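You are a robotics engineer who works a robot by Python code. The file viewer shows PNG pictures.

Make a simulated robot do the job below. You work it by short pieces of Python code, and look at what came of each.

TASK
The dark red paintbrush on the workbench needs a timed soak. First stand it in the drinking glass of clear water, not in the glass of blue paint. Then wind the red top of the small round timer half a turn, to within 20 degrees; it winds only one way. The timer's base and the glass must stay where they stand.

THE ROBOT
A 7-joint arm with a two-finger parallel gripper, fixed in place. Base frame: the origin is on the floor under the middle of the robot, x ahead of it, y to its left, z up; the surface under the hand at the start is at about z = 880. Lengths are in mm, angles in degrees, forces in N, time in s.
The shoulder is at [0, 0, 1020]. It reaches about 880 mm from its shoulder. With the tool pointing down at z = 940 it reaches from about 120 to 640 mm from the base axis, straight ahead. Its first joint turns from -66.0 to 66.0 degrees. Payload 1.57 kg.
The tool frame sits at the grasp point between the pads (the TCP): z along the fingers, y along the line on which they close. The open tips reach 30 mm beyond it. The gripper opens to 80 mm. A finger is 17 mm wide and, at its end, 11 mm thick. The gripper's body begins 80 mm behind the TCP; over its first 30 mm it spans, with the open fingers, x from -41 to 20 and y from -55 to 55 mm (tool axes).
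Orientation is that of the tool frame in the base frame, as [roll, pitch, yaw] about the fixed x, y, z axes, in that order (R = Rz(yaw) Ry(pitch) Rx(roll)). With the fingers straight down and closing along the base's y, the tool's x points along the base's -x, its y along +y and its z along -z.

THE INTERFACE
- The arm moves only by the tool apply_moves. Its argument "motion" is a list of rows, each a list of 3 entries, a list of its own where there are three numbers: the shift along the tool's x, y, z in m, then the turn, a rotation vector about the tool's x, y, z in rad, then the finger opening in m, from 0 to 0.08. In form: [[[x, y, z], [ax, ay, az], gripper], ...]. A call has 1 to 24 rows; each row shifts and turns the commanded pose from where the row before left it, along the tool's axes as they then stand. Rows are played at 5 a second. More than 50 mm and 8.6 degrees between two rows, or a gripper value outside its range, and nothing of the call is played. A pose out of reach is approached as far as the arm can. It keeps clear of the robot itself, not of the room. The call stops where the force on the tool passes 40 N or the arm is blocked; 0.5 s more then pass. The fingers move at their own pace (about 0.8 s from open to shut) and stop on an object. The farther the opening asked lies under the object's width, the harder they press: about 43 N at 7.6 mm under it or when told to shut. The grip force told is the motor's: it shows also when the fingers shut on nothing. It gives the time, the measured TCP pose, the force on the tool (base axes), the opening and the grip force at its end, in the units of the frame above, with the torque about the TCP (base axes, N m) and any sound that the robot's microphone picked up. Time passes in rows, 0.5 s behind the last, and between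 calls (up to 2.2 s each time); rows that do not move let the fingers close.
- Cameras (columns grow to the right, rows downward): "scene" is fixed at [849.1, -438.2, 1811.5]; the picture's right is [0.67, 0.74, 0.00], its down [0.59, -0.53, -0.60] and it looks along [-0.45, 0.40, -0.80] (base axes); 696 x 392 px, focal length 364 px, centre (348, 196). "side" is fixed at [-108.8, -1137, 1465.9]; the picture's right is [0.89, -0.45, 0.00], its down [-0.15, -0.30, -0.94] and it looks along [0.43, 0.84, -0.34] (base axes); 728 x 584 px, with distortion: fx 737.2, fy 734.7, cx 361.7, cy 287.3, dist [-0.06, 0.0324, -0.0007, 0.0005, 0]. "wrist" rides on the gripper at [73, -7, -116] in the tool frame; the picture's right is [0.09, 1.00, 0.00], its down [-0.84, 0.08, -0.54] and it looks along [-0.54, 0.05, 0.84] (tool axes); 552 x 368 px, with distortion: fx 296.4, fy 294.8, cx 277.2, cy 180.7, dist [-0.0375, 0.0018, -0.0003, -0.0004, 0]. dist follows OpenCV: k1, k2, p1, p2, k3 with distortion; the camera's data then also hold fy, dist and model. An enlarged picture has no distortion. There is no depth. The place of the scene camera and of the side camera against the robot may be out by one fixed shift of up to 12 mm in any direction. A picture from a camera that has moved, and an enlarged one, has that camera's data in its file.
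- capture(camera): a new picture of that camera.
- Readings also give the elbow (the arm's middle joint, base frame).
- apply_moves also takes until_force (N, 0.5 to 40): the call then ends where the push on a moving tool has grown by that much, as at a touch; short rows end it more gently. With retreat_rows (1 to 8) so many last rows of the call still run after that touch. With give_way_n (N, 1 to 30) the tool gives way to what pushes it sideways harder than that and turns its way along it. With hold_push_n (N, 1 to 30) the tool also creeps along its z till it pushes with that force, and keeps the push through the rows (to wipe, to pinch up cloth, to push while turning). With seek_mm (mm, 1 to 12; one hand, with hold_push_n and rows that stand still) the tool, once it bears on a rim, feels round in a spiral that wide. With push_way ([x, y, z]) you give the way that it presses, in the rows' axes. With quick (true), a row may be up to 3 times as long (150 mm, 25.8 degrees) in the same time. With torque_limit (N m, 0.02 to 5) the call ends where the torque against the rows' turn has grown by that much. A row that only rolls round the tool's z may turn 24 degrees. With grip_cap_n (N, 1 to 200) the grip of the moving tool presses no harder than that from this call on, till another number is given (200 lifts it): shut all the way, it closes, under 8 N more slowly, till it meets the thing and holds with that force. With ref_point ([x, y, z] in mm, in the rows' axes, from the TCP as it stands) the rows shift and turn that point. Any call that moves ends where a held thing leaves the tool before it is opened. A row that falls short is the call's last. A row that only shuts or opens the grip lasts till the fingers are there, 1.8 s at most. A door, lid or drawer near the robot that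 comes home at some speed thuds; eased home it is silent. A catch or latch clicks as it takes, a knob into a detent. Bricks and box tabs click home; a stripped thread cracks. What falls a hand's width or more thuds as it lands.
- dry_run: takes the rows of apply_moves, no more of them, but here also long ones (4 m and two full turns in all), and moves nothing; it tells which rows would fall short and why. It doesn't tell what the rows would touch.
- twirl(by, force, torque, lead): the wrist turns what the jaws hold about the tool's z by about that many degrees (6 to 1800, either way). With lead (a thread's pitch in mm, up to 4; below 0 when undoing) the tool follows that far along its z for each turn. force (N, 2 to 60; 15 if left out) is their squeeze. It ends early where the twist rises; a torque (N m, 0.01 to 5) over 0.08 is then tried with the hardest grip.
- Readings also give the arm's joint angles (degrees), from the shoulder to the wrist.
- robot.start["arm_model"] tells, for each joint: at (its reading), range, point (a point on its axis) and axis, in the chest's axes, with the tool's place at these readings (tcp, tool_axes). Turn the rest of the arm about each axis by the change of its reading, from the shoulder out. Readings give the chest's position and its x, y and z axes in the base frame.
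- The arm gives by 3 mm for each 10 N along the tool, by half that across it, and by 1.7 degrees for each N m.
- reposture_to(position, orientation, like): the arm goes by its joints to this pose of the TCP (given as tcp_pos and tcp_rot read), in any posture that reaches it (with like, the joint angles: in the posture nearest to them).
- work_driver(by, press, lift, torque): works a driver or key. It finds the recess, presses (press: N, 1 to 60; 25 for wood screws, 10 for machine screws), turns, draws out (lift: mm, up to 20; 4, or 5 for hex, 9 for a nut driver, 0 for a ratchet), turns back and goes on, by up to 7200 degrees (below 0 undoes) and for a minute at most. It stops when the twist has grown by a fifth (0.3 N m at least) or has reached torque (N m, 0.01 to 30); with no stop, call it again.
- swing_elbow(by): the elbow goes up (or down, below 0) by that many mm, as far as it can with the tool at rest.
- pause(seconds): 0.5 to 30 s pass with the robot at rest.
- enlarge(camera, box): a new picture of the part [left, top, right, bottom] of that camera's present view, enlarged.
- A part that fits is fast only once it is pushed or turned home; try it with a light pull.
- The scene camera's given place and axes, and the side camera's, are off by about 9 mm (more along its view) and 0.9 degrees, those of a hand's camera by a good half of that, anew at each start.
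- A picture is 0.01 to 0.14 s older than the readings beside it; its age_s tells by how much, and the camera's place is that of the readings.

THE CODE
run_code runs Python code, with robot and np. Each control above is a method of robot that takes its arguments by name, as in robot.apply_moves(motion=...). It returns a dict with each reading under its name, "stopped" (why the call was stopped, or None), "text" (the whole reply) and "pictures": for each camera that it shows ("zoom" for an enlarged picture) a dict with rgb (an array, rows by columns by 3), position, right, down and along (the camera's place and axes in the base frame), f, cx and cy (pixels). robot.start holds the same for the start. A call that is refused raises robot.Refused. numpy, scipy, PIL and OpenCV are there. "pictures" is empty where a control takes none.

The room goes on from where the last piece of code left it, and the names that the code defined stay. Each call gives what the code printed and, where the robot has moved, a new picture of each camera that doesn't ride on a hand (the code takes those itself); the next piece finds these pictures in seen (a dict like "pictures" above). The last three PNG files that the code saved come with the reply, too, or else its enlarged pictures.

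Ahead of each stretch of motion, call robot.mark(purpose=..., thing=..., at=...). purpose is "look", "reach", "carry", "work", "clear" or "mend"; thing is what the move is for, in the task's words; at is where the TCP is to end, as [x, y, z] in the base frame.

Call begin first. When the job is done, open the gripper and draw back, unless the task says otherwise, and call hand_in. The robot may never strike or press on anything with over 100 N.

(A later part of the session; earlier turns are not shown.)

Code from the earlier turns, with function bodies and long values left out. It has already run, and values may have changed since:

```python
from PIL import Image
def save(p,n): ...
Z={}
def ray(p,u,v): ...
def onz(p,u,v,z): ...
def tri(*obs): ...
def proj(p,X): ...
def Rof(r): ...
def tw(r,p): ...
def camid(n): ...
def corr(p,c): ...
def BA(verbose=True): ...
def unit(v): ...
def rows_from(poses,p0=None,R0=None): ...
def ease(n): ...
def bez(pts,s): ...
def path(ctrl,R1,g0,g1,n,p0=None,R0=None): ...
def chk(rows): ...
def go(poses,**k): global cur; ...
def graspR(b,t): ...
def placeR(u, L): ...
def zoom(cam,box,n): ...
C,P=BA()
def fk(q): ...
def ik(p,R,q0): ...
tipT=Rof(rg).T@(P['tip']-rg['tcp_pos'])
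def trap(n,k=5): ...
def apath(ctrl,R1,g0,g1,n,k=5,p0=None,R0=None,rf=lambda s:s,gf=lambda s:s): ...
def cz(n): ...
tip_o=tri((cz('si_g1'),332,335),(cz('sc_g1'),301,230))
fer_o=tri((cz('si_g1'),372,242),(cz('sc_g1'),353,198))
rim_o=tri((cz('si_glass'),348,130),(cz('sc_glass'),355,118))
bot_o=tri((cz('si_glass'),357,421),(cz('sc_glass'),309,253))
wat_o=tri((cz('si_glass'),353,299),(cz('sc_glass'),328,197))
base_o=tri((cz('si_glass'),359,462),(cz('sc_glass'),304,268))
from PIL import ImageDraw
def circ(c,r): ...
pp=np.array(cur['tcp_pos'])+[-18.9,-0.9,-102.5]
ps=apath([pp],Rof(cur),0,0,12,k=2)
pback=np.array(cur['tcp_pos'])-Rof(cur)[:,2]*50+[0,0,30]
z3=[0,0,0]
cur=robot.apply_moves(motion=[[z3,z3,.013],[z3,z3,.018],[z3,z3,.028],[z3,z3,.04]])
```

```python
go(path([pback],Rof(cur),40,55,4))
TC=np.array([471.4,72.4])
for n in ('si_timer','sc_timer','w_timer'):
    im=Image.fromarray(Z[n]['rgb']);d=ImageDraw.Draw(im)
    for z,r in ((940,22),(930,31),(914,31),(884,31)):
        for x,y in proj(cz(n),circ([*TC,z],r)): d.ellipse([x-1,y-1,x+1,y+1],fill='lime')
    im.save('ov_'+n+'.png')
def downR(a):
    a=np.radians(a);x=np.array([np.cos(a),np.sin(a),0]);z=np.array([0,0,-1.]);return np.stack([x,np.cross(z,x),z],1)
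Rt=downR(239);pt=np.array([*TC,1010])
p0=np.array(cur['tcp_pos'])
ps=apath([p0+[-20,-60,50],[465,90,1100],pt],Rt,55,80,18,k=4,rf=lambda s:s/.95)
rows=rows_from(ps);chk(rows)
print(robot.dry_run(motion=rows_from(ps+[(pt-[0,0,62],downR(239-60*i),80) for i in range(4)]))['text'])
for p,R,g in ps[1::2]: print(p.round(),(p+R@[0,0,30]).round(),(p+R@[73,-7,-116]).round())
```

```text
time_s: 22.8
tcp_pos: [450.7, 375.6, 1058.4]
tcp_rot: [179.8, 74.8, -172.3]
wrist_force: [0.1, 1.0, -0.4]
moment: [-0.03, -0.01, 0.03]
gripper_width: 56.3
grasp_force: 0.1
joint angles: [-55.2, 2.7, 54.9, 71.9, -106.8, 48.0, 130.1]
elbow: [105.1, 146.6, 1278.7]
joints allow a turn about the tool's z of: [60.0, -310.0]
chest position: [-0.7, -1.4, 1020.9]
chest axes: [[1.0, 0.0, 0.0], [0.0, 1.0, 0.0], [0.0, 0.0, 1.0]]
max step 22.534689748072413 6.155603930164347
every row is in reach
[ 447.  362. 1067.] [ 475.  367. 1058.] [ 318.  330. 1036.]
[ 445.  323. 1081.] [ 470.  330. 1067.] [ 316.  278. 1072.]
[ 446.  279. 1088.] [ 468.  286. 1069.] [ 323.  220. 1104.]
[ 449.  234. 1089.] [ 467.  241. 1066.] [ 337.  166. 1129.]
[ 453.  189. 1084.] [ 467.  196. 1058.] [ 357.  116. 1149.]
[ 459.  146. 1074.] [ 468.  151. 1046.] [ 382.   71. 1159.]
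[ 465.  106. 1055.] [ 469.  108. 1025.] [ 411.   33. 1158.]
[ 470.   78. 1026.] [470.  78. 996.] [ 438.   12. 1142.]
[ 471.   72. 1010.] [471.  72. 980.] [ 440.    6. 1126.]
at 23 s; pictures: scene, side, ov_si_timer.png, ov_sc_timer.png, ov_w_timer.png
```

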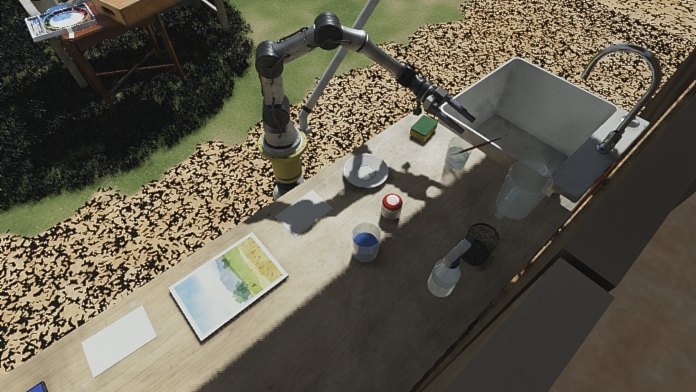

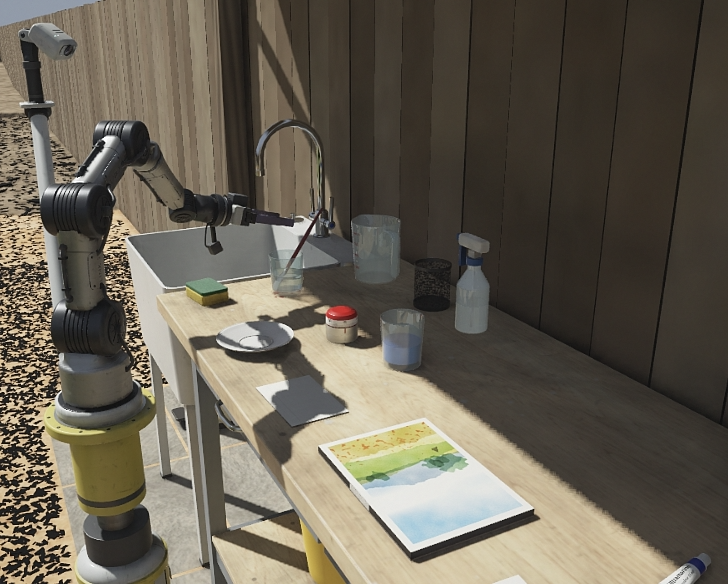

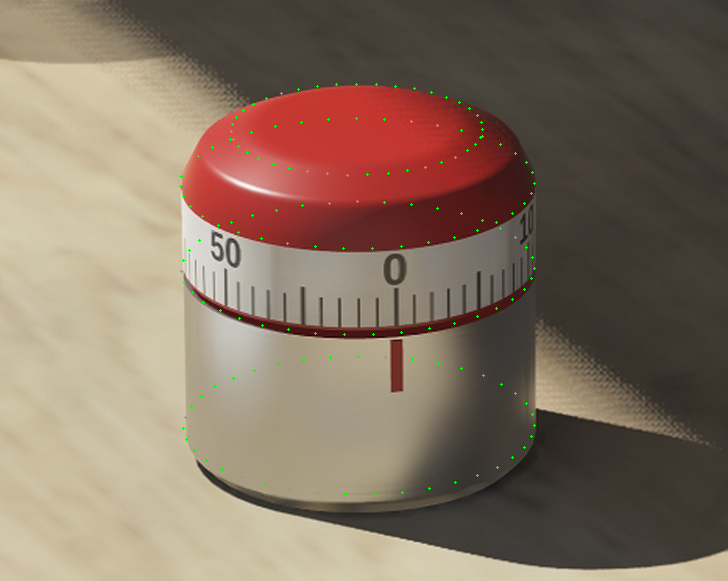

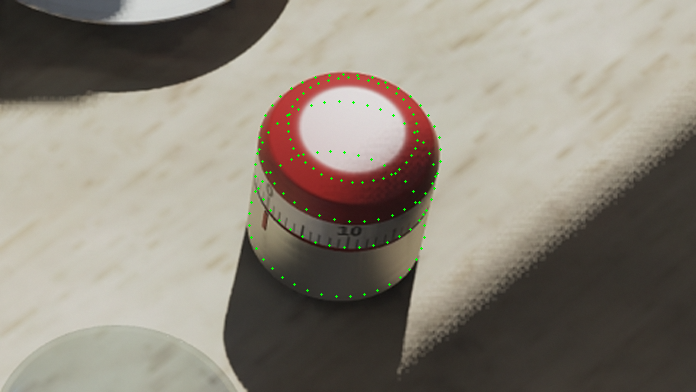

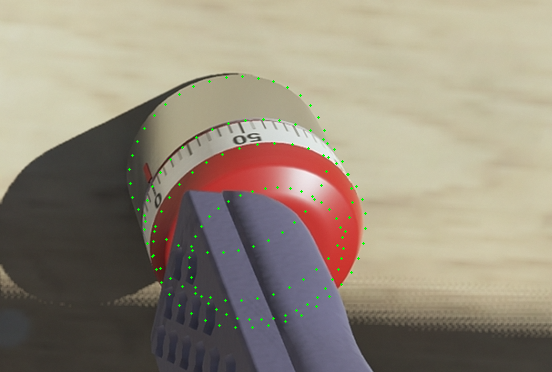

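```python
robot.mark(purpose='reach',thing='red top of the small round timer',at=[*TC,948])
pt=np.array([*TC,995])
ps=apath([p0+[-20,-60,50],[465,90,1100],pt],Rt,56,80,18,k=4,rf=lambda s:s/.95)
go(ps);r3=cur
zoom('side',[295,255,390,350],'si_t1');zoom('scene',[365,160,440,230],'sc_t1');zoom('wrist',[160,50,380,200],'w_t1')
for n in ('si_t1','sc_t1','w_t1'):
    im=Image.fromarray(Z[n]['rgb']);d=ImageDraw.Draw(im)
    for z,r in ((930,31),(914,31)):
        for x,y in proj(cz(n),circ([*TC,z],r)): d.ellipse([x-1,y-1,x+1,y+1],fill='lime')
    for x,y in proj(cz(n),[tw(cur,[a,bb,30]) for bb in (40,-40) for a in (7.5,-7.5)]): d.ellipse([x-2,y-2,x+2,y+2],fill='yellow')
    im.save('ov_'+n+'.png')
```

```text
time_s: 26.8
tcp_pos: [474.5, 74.2, 996.6]
tcp_rot: [-179.6, 0.2, -120.8]
wrist_force: [0.0, -0.2, -0.8]
moment: [0.01, 0.02, 0.01]
gripper_width: 77.6
grasp_force: 0.2
joint angles: [-8.8, 30.4, -1.3, 88.5, -0.2, 62.0, -50.3]
elbow: [207.8, 31.8, 1327.1]
joints allow a turn about the tool's z of: [220.0, -120.0]
chest position: [-0.7, -1.4, 1020.9]
chest axes: [[1.0, 0.0, 0.0], [0.0, 1.0, 0.0], [0.0, 0.0, 1.0]]
at 27 s; pictures: scene, side, ov_si_t1.png, ov_sc_t1.png, ov_w_t1.png
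```

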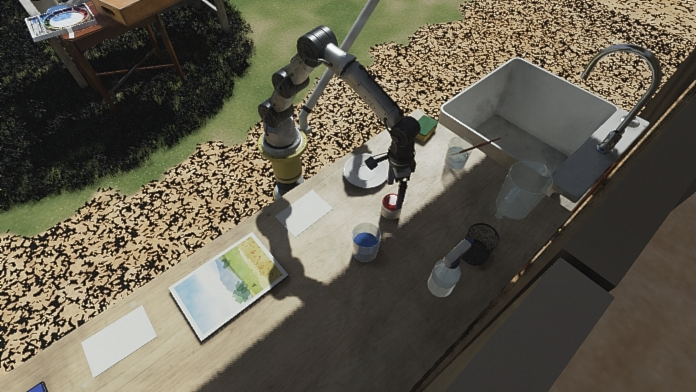

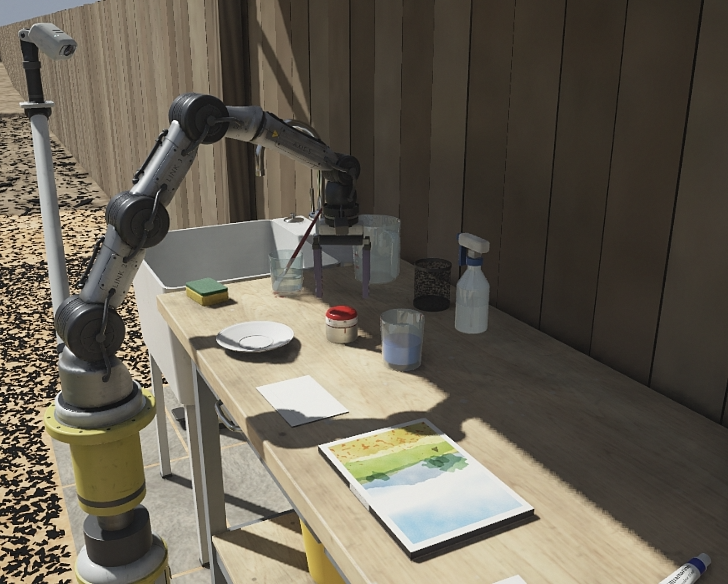

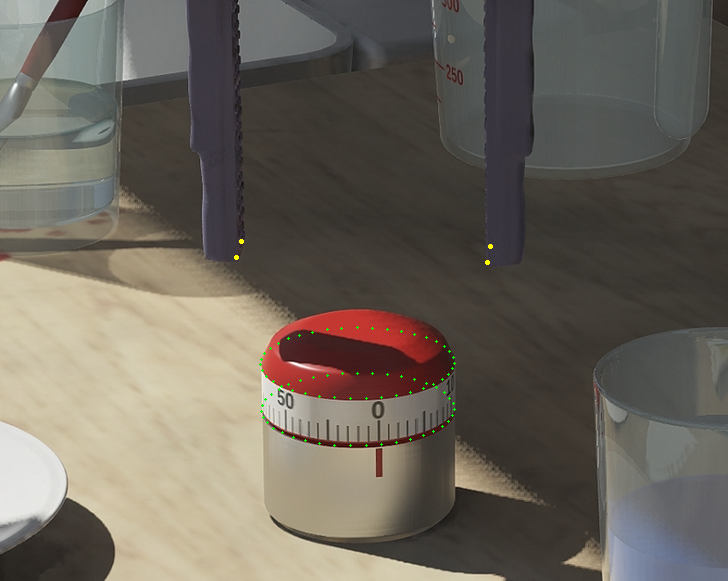

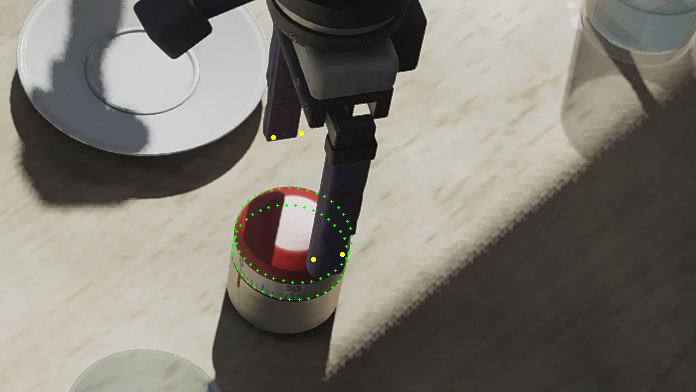

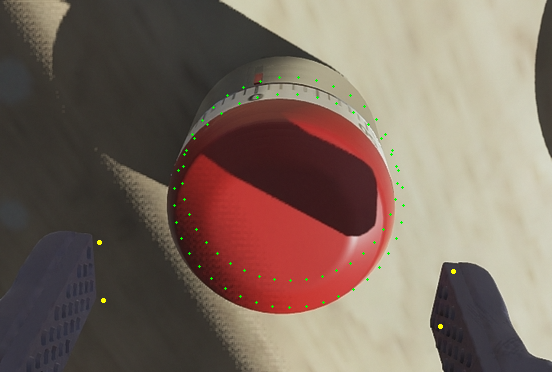

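```python
r=robot.pause(seconds=0.5);print(r['text']);cur=r
```

```text
time_s: 27.4
tcp_pos: [474.4, 74.5, 997.0]
tcp_rot: [-179.5, 0.2, -120.8]
wrist_force: [-0.7, 0.0, 0.3]
mean force: [0.05, -0.32, 0.17]
moment: [-0.01, 0.02, -0.03]
gripper_width: 77.6
grasp_force: 0.1
joint angles: [-8.9, 30.3, -1.3, 88.6, -0.2, 62.0, -50.3]
elbow: [204.2, 31.9, 1325.9]
chest position: [-0.7, -1.4, 1020.9]
chest axes: [[1.0, 0.0, 0.0], [0.0, 1.0, 0.0], [0.0, 0.0, 1.0]]
at 27 s; pictures: scene, side
```

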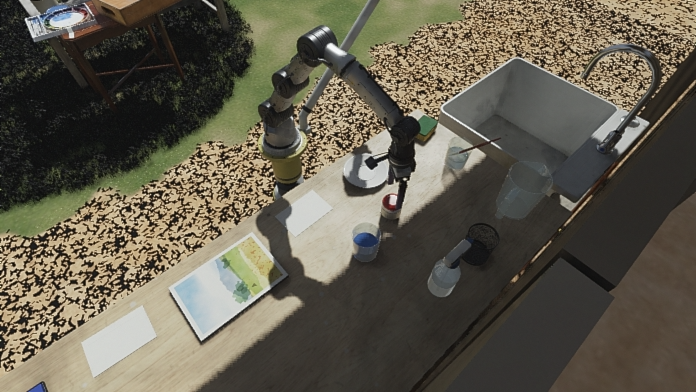

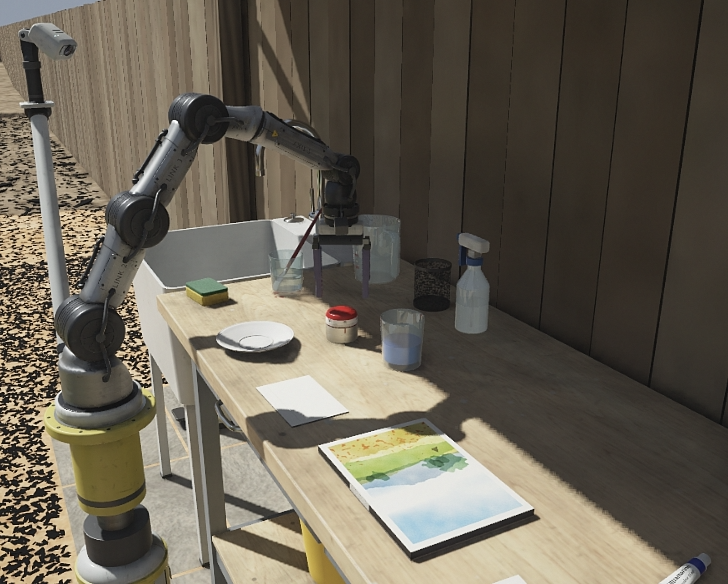

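```python
TC=np.array([471.8,73.0])
go(path([np.array([*TC,975]),np.array([*TC,948.5])],Rt,80,80,6),until_force=6)
zoom('side',[305,285,380,350],'si_t2');zoom('scene',[365,175,425,230],'sc_t2');zoom('wrist',[160,80,380,240],'w_t2')
```

```text
time_s: 29.8
tcp_pos: [471.0, 71.6, 948.3]
tcp_rot: [180.0, -0.2, -120.9]
wrist_force: [0.3, 0.4, 0.0]
moment: [-0.02, -0.01, -0.02]
gripper_width: 77.6
grasp_force: 0.0
joint angles: [-8.8, 32.0, 2.0, 91.2, -0.1, 55.0, -50.4]
elbow: [224.3, 35.8, 1314.3]
joints allow a turn about the tool's z of: [220.0, -120.0]
chest position: [-0.7, -1.4, 1020.9]
chest axes: [[1.0, 0.0, 0.0], [0.0, 1.0, 0.0], [0.0, 0.0, 1.0]]
at 30 s; pictures: scene, side, si_t2.png, sc_t2.png, w_t2.png
```

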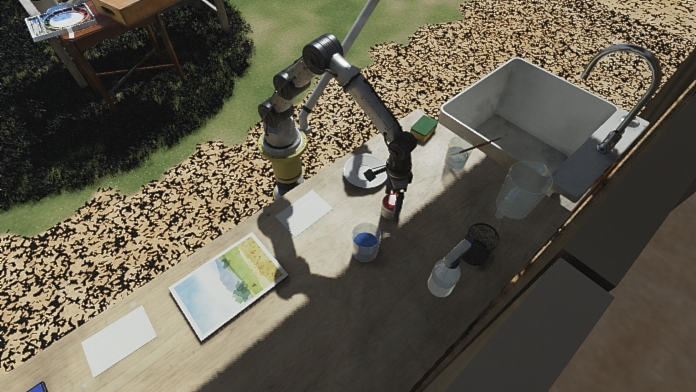

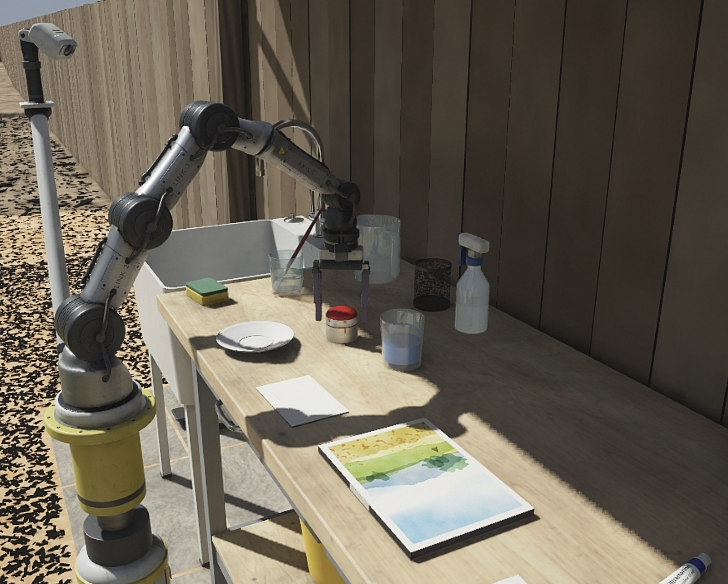

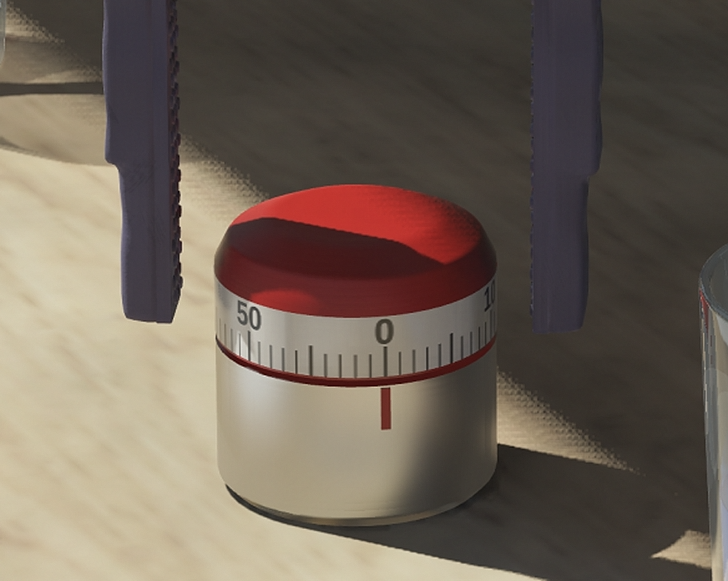

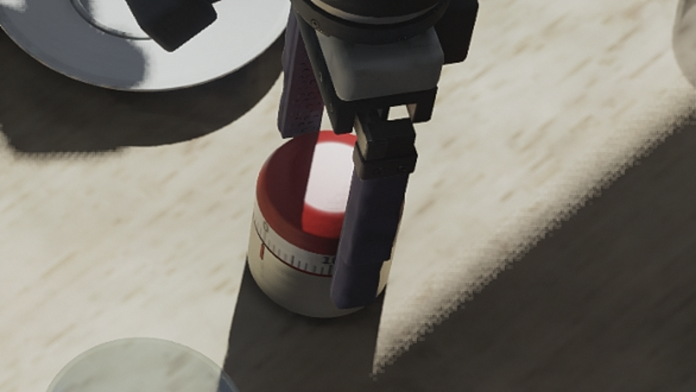

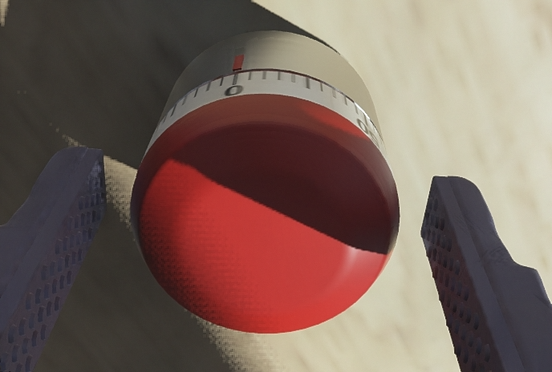

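```python
d=(Rof(cur).T@np.array([.7,1.2,0])/1000).tolist()
cur=robot.apply_moves(motion=[[d,z3,.068],[z3,z3,0.0]],grip_cap_n=25);print(cur['text']);rt0=cur
robot.mark(purpose='work',thing='red top of the small round timer',at=list(cur['tcp_pos']))
cur=robot.apply_moves(motion=[[z3,z3,0]]*3+[[z3,[0,0,np.radians(a)],0] for a in (3,6,7,7,7)],hold_push_n=8,torque_limit=0.5);print(cur['text'])
zoom('side',[305,285,380,350],'si_t3');zoom('wrist',[160,80,380,240],'w_t3')
```

```text
time_s: 30.9
tcp_pos: [471.3, 72.1, 948.2]
tcp_rot: [180.0, -0.2, -121.2]
wrist_force: [0.4, 0.7, 0.0]
moment: [0.0, 0.01, -0.01]
gripper_width: 61.3
grasp_force: 22.1
joint angles: [-8.9, 32.1, 2.0, 91.1, -0.1, 55.0, -49.9]
elbow: [223.5, 37.6, 1315.6]
joints allow a turn about the tool's z of: [220.0, -120.0]
chest position: [-0.7, -1.4, 1020.9]
chest axes: [[1.0, 0.0, 0.0], [0.0, 1.0, 0.0], [0.0, 0.0, 1.0]]
time_s: 32.9
tcp_pos: [473.0, 74.3, 948.7]
tcp_rot: [179.9, -0.2, -150.7]
wrist_force: [-2.5, -0.2, 9.1]
moment: [-0.04, 0.13, 0.04]
gripper_width: 61.3
grasp_force: 22.1
joint angles: [-8.8, 31.8, 2.6, 90.8, 0.1, 55.1, -20.5]
elbow: [222.3, 35.7, 1315.0]
joints allow a turn about the tool's z of: [190.0, -150.0]
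chest position: [-0.9, -1.4, 1020.9]
chest axes: [[1.0, 0.0, 0.0002], [0.0, 1.0, 0.0], [-0.0002, 0.0, 1.0]]
at 33 s; pictures: scene, side, si_t3.png, w_t3.png
```

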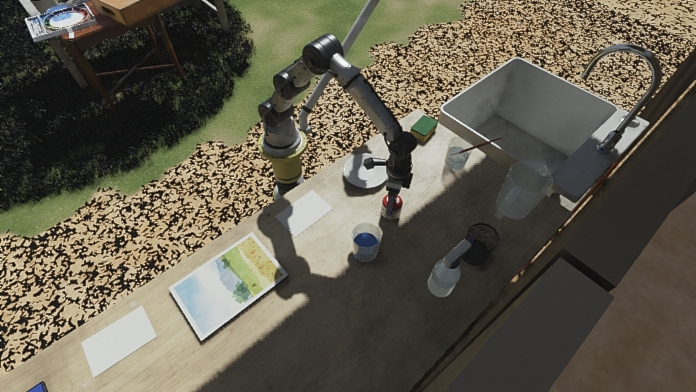

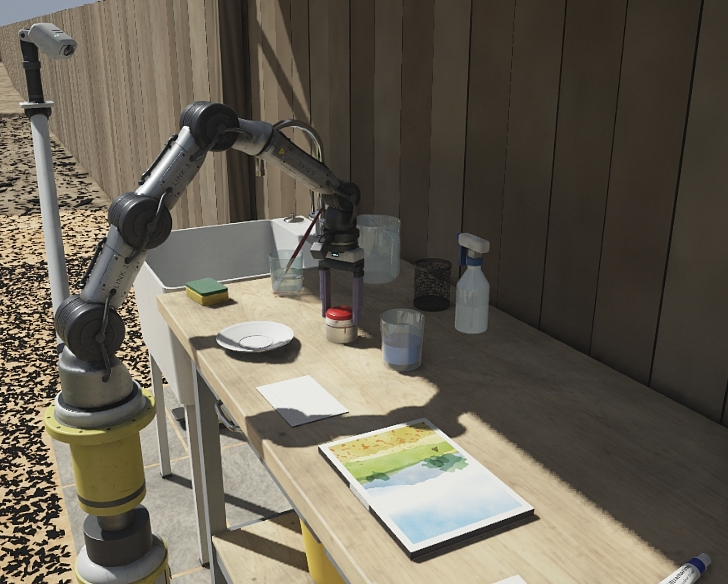

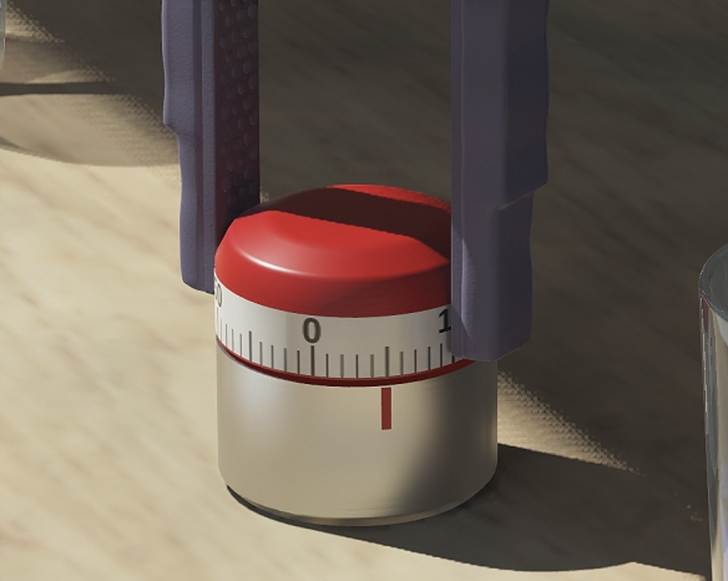

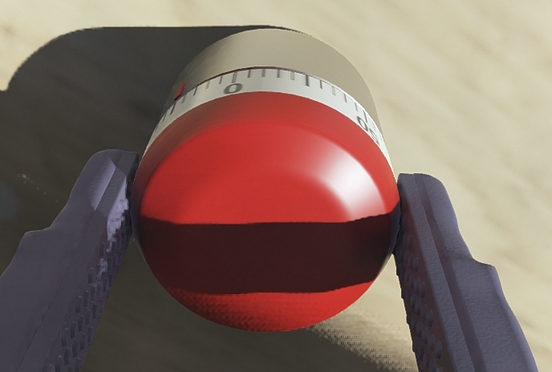

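```python
a=np.diff(np.r_[0,trap(15,3)])*151
cur=robot.apply_moves(motion=[[z3,[0,0,float(np.radians(x))],0] for x in a],hold_push_n=8,torque_limit=0.5);print(cur['text'])
zoom('side',[305,285,380,350],'si_t4');zoom('scene',[365,175,425,230],'sc_t4')
```

```text
time_s: 36.3
tcp_pos: [474.9, 73.4, 949.4]
tcp_rot: [180.0, -0.3, 57.9]
wrist_force: [1.0, 0.9, 7.7]
moment: [-0.03, -0.03, -0.01]
gripper_width: 61.3
grasp_force: 22.2
joint angles: [-8.7, 30.4, 5.3, 89.2, 0.2, 54.8, 130.7]
elbow: [221.6, 31.8, 1313.0]
joints allow a turn about the tool's z of: [40.0, -300.0]
chest position: [-0.8, -1.4, 1020.9]
chest axes: [[1.0, 0.0, 0.0001], [0.0, 1.0, 0.0], [-0.0001, 0.0, 1.0]]
at 36 s; pictures: scene, side, si_t4.png, sc_t4.png
```

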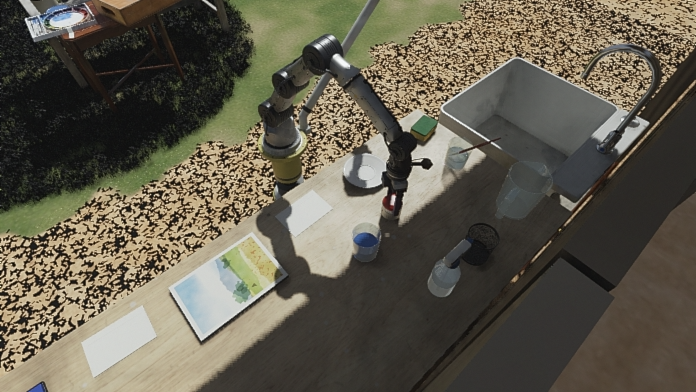

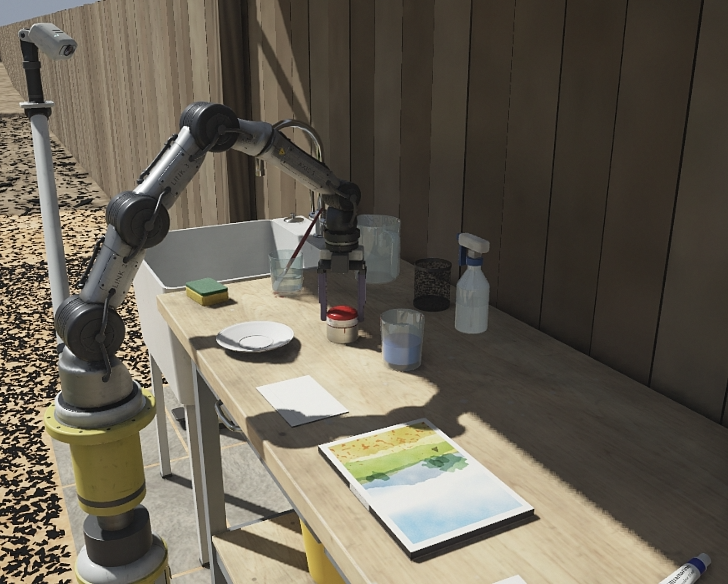

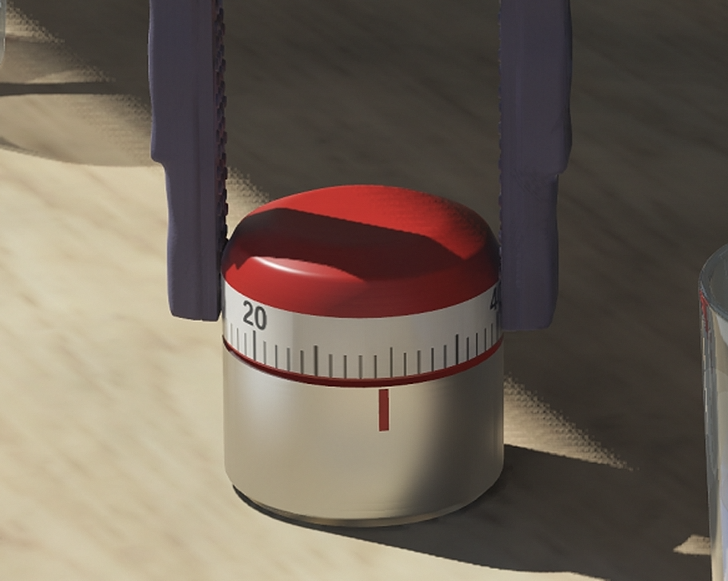

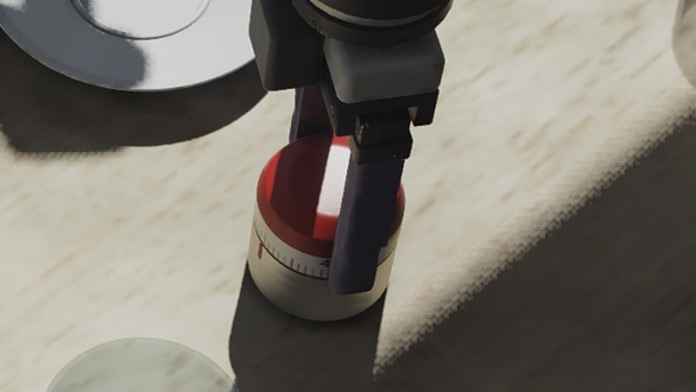

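```python
pe=np.array(cur['tcp_pos'])+[0,0,140]
robot.mark(purpose='clear',thing='red top of the small round timer',at=pe.tolist())
rows=[[z3,z3,.08]]+rows_from(path([pe],Rof(cur),80,80,7))
cur=robot.apply_moves(motion=rows);print(cur['text'])
zoom('side',[312,298,372,350],'si_t5');zoom('side',[235,195,345,305],'si_g5');zoom('scene',[430,130,490,180],'sc_g5')
```

```text
time_s: 38.6
tcp_pos: [473.0, 74.9, 1082.4]
tcp_rot: [-179.7, 0.1, 58.0]
wrist_force: [0.5, 0.1, 0.3]
moment: [-0.04, -0.04, -0.01]
gripper_width: 80.0
grasp_force: 0.0
joint angles: [-8.9, 27.7, -2.6, 77.5, 0.2, 77.6, 130.9]
elbow: [190.3, 26.6, 1337.7]
joints allow a turn about the tool's z of: [40.0, -300.0]
chest position: [-0.7, -1.4, 1020.9]
chest axes: [[1.0, 0.0, 0.0], [0.0, 1.0, 0.0], [0.0, 0.0, 1.0]]
at 39 s; pictures: scene, side, si_t5.png, si_g5.png, sc_g5.png
```

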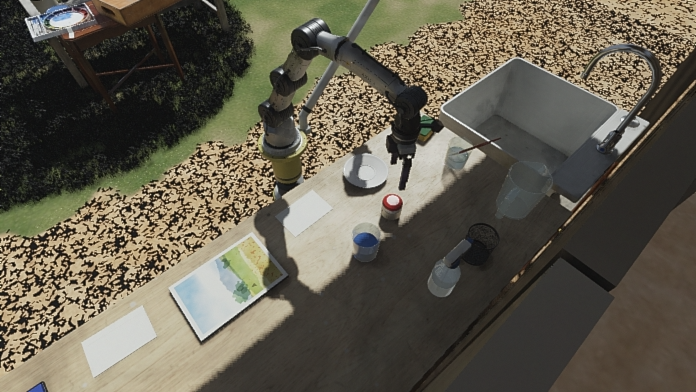

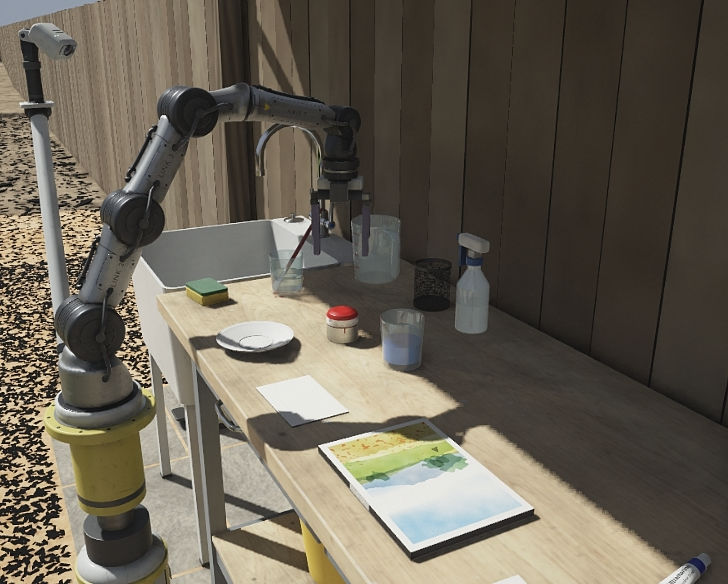

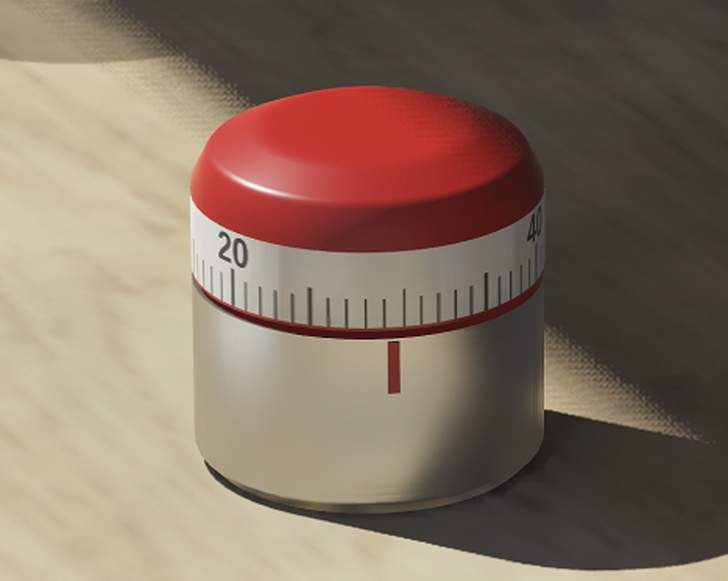

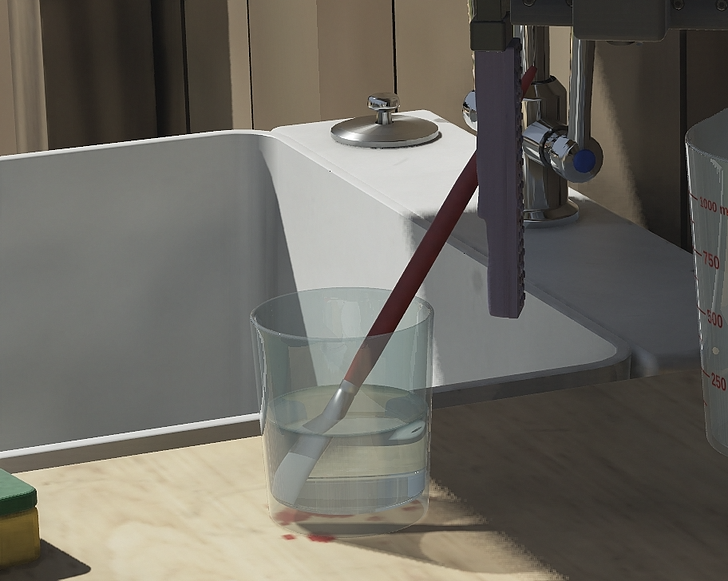

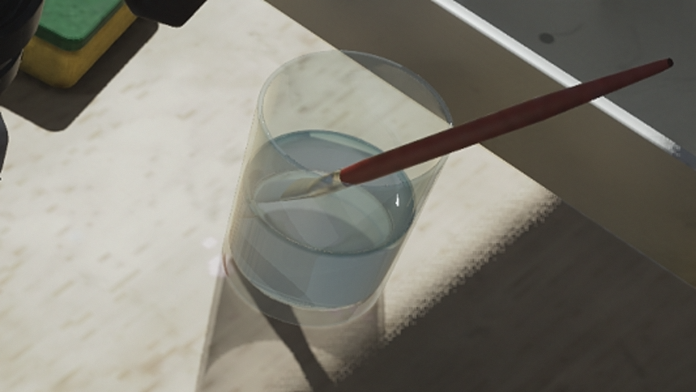

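Request:
hand_in()

```text
Handed in.
```

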